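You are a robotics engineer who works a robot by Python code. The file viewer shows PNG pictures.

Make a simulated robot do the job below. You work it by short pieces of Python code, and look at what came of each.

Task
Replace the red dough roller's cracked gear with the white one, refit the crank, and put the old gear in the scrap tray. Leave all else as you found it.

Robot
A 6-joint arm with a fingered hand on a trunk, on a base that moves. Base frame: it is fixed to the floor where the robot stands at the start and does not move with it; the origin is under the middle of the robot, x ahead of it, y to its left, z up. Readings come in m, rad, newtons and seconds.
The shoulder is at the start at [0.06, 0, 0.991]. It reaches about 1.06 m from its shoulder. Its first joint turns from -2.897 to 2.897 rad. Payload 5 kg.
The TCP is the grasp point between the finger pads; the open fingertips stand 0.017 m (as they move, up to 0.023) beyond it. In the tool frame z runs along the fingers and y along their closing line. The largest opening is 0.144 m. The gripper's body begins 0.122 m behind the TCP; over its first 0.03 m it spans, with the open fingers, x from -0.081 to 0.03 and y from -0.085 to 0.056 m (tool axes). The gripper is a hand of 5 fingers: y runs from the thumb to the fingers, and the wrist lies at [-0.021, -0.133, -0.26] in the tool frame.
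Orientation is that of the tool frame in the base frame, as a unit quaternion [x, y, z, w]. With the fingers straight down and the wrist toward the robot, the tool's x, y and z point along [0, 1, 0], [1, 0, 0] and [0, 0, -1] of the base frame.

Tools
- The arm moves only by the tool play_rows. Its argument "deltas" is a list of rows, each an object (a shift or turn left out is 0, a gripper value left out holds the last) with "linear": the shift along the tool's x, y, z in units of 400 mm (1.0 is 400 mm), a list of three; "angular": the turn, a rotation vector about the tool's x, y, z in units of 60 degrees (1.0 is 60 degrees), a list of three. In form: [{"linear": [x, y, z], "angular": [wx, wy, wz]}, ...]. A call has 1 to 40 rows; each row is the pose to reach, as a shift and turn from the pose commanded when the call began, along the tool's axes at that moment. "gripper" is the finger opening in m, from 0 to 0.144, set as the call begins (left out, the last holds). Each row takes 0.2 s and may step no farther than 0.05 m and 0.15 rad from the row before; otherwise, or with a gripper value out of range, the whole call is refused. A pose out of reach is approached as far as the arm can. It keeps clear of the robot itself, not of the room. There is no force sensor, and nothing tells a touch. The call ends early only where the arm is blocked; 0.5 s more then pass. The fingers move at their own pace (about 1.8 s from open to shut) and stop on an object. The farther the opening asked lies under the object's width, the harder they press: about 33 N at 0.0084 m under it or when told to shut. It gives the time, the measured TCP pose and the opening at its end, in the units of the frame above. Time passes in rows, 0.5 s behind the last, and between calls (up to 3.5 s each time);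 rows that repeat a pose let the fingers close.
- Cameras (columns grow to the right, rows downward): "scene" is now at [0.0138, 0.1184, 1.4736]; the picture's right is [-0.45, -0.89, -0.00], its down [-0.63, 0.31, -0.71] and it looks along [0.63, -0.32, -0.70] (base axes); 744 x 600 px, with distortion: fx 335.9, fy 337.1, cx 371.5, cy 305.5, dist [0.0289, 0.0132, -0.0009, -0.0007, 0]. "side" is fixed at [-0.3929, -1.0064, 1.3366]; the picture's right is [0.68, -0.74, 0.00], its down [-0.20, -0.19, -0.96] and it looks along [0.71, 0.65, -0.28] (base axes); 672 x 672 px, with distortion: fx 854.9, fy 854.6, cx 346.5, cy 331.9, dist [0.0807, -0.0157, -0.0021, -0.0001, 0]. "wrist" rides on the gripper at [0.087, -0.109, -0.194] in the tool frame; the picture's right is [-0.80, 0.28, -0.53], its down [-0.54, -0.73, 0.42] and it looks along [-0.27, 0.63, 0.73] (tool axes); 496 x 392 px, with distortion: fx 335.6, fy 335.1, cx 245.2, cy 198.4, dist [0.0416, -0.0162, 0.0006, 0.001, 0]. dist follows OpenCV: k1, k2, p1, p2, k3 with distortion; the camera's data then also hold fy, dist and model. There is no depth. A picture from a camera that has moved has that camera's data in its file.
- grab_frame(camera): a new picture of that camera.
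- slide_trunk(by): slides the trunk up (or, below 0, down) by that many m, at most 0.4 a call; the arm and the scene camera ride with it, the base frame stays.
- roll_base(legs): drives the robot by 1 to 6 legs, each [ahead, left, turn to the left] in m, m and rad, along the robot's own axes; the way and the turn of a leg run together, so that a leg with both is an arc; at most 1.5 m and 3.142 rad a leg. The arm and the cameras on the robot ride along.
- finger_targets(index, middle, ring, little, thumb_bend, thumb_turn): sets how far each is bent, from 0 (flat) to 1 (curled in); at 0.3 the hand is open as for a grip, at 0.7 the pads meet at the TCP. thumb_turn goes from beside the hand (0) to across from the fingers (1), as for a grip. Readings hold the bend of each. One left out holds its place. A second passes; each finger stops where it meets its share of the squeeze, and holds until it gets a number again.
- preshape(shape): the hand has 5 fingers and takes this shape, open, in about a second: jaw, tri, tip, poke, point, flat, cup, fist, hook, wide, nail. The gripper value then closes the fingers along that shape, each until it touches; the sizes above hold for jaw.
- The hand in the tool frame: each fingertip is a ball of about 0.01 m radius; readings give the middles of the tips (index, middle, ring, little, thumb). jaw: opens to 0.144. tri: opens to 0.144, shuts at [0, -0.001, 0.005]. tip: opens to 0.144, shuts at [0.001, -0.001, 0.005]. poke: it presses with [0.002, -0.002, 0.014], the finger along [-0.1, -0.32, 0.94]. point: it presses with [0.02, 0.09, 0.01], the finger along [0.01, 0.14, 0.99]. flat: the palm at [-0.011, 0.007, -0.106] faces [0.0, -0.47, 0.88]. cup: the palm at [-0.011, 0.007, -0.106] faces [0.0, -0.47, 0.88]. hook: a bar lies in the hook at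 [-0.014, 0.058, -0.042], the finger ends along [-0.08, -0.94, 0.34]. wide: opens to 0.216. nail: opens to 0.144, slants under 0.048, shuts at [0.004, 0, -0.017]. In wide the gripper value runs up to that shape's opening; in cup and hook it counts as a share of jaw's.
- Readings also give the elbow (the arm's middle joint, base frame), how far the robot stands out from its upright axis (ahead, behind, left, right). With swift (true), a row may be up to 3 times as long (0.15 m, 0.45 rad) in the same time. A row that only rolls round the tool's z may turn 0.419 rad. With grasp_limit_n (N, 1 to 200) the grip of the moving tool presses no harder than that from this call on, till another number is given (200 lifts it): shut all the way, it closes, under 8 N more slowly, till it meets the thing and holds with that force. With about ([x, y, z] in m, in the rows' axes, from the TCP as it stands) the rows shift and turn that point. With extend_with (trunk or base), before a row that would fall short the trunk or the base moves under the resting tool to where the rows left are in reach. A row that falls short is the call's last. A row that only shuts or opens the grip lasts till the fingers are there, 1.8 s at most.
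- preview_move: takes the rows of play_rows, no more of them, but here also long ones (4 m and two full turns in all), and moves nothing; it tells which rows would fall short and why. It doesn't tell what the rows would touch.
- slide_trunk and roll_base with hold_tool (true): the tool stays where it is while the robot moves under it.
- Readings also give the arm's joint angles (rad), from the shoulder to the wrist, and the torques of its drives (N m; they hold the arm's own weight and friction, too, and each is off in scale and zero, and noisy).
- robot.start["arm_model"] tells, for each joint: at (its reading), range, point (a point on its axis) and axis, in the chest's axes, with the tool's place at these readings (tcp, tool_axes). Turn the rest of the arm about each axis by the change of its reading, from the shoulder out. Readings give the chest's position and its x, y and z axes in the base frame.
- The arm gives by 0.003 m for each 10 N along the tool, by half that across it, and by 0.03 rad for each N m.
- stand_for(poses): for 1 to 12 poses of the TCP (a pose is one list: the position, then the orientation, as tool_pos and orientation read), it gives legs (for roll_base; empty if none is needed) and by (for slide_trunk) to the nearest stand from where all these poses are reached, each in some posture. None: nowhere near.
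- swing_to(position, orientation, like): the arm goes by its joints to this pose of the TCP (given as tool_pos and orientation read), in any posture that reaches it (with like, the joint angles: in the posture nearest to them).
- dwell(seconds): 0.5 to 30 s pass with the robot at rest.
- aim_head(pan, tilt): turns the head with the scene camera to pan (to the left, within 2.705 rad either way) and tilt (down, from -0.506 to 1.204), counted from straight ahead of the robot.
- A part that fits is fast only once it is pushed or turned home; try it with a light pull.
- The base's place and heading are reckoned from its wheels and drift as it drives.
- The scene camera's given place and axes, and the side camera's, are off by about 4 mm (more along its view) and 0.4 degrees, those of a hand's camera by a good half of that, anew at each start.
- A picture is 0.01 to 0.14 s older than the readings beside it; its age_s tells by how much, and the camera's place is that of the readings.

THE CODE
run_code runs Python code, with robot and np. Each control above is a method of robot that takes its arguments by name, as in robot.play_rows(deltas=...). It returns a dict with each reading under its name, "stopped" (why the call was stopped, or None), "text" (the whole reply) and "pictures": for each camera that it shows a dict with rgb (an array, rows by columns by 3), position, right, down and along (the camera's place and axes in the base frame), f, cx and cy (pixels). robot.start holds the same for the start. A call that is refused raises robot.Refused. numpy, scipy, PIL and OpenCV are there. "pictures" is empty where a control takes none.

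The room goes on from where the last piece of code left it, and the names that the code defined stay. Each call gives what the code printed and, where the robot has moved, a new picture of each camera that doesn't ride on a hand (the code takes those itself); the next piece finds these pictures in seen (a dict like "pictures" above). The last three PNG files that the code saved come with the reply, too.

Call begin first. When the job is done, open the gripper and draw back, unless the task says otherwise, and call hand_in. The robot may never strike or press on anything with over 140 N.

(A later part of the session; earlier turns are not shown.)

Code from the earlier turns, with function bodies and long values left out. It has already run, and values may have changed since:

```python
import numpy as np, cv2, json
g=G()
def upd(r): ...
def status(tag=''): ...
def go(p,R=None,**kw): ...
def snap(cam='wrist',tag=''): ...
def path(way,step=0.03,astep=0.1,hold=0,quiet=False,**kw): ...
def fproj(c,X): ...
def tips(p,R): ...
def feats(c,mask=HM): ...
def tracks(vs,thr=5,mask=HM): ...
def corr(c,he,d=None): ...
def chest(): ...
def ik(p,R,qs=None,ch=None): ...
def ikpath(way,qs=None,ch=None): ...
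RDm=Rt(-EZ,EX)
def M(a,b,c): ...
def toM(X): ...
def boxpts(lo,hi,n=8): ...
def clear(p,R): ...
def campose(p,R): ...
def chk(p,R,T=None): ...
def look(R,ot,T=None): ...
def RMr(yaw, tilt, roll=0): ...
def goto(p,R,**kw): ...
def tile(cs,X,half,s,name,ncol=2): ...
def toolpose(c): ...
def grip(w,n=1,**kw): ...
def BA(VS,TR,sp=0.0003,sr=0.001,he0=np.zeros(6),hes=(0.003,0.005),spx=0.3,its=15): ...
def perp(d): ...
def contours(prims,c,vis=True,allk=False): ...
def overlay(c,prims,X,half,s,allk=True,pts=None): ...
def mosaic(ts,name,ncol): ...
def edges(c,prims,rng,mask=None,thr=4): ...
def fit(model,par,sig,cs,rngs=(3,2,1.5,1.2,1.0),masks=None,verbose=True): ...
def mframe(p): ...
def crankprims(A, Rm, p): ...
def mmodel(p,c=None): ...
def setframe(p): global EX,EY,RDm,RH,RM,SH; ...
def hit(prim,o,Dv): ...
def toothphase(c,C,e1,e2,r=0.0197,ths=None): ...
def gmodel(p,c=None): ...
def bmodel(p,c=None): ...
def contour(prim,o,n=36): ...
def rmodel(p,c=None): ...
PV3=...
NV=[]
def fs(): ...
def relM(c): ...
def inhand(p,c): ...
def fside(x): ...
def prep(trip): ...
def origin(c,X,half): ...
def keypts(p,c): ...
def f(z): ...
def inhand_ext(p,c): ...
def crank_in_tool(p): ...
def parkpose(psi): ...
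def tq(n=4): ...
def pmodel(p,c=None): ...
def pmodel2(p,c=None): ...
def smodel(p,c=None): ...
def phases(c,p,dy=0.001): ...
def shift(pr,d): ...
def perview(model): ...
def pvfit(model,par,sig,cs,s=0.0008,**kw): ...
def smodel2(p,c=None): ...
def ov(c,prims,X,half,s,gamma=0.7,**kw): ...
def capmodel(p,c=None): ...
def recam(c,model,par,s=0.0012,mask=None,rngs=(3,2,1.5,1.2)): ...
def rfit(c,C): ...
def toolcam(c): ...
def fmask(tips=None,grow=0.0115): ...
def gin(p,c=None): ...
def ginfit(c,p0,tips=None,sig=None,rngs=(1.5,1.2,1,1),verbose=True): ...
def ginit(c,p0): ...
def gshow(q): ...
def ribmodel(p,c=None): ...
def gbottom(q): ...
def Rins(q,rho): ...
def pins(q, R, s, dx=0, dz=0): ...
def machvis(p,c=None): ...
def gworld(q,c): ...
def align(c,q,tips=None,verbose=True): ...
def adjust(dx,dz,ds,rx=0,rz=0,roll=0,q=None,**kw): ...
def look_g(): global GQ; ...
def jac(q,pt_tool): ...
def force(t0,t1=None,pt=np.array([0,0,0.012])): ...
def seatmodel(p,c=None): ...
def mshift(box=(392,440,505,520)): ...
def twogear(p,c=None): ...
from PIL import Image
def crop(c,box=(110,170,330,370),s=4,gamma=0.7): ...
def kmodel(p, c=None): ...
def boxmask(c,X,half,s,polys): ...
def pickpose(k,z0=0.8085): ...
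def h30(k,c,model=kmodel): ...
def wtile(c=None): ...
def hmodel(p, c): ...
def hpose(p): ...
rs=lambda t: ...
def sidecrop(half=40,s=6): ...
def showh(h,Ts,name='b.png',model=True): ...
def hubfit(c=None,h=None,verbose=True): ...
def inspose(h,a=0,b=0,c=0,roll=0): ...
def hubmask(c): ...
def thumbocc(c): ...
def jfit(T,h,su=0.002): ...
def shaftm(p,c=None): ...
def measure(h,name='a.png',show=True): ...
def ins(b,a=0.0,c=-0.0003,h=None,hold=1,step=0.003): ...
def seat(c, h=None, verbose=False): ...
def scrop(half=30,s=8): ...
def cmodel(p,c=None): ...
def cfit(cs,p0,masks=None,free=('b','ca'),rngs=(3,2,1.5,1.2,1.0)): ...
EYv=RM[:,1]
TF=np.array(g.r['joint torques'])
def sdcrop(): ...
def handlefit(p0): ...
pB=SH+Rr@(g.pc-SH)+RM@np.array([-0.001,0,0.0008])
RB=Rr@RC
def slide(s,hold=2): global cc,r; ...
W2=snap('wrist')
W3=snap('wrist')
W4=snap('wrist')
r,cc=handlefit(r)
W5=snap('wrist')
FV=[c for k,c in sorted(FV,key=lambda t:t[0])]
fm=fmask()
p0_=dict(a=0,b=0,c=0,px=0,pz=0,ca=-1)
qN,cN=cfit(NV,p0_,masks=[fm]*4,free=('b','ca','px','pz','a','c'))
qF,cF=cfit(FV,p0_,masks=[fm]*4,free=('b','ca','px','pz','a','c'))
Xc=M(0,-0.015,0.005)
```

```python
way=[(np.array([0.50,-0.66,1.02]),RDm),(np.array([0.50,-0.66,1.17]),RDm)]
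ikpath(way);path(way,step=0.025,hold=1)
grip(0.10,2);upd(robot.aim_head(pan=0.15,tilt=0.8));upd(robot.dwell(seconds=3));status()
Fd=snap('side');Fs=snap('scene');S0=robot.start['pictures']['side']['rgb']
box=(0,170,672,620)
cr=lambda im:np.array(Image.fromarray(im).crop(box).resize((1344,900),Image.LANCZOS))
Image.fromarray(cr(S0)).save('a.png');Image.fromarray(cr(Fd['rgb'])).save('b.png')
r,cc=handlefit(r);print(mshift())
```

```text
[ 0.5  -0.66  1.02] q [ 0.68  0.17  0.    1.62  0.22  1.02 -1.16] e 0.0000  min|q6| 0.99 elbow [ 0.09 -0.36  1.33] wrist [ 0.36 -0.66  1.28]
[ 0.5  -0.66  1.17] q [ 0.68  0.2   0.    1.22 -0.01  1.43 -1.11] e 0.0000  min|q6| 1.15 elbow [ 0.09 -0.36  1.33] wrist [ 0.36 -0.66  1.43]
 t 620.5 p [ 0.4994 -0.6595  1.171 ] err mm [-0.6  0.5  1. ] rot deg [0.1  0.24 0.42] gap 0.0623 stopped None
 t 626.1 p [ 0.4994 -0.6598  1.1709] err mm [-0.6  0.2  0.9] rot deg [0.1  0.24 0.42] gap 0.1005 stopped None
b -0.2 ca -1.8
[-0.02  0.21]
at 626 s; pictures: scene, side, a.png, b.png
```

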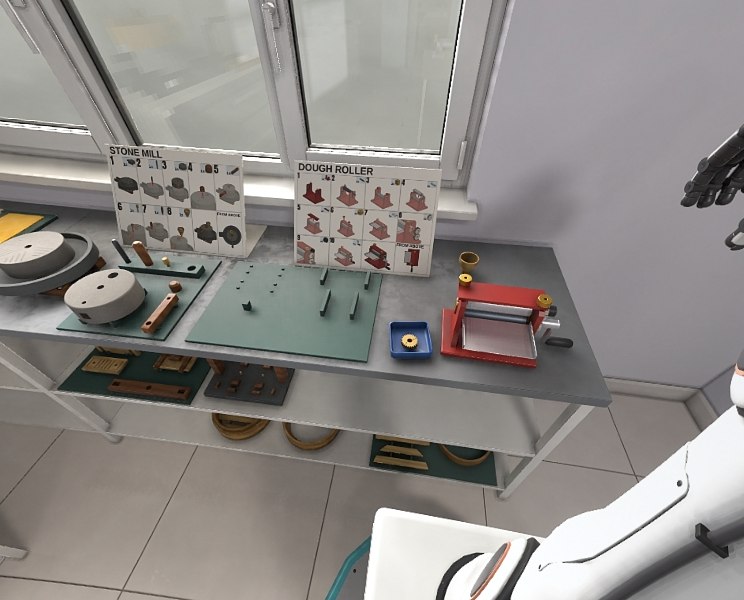

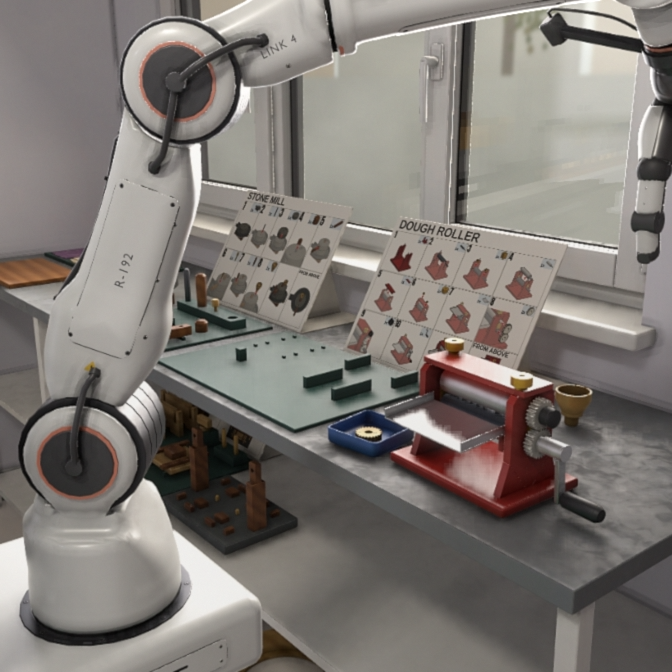

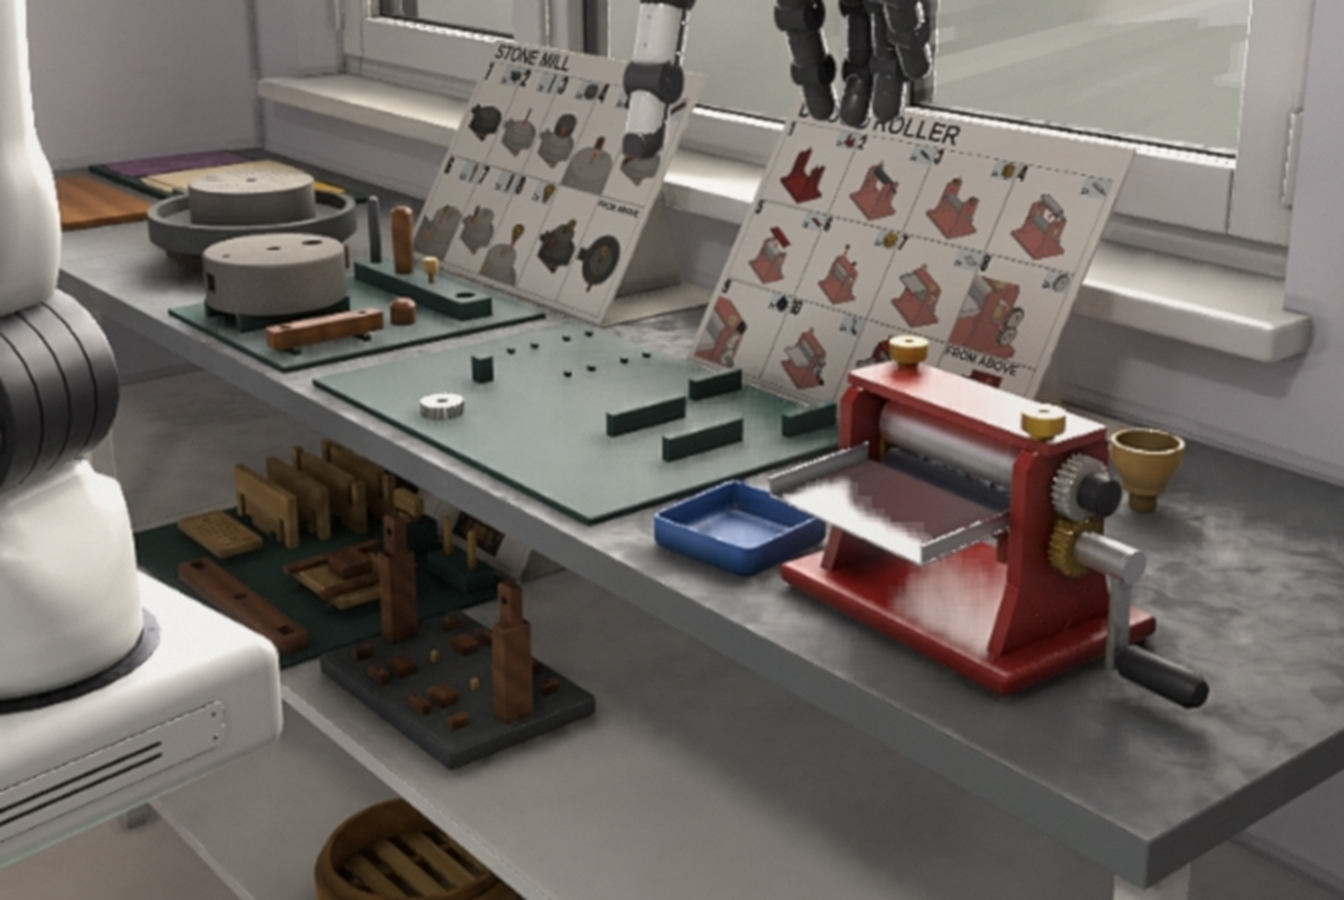

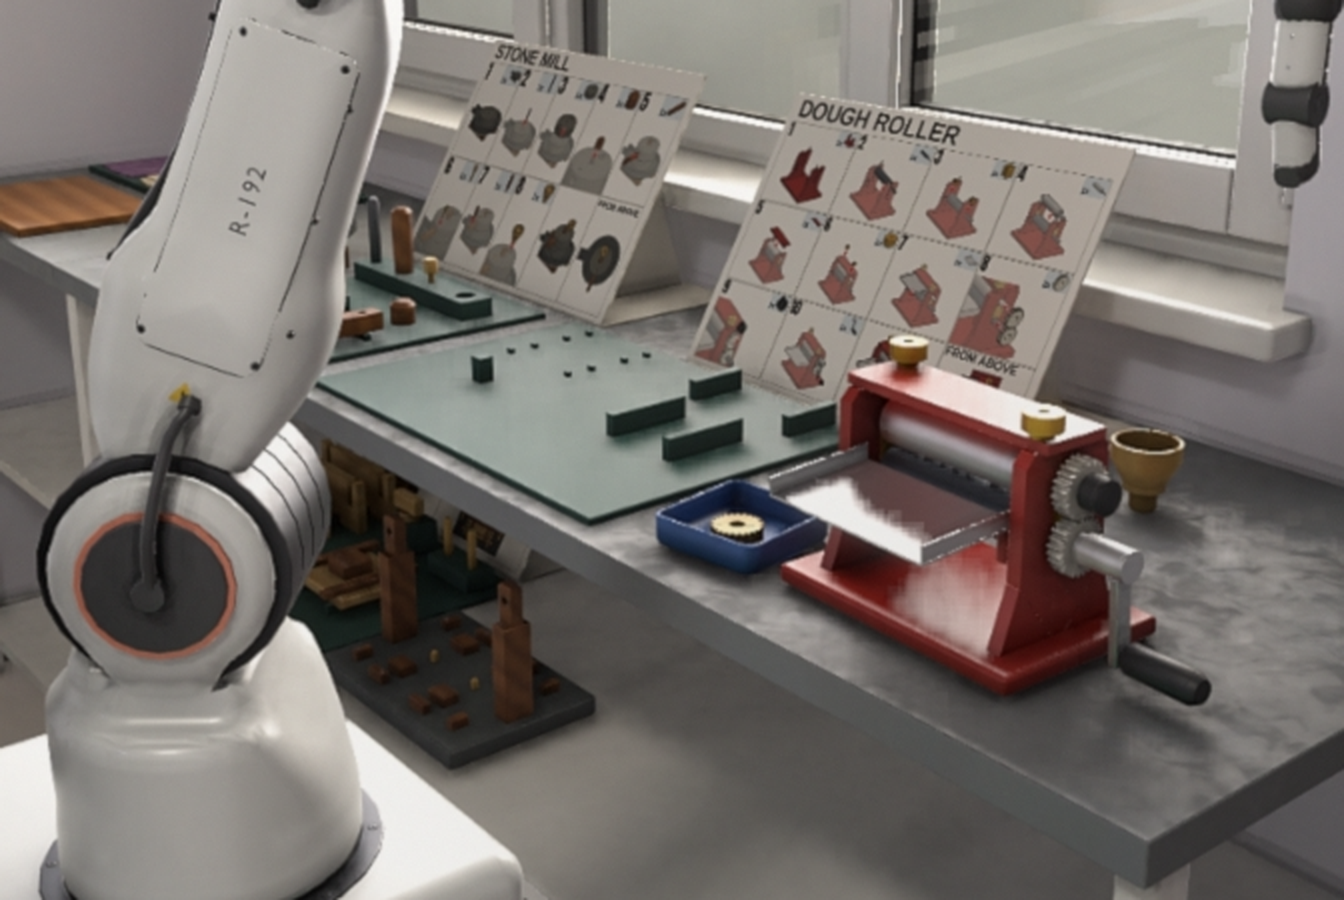

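Request:
hand_in()

```text
Handed in.
```

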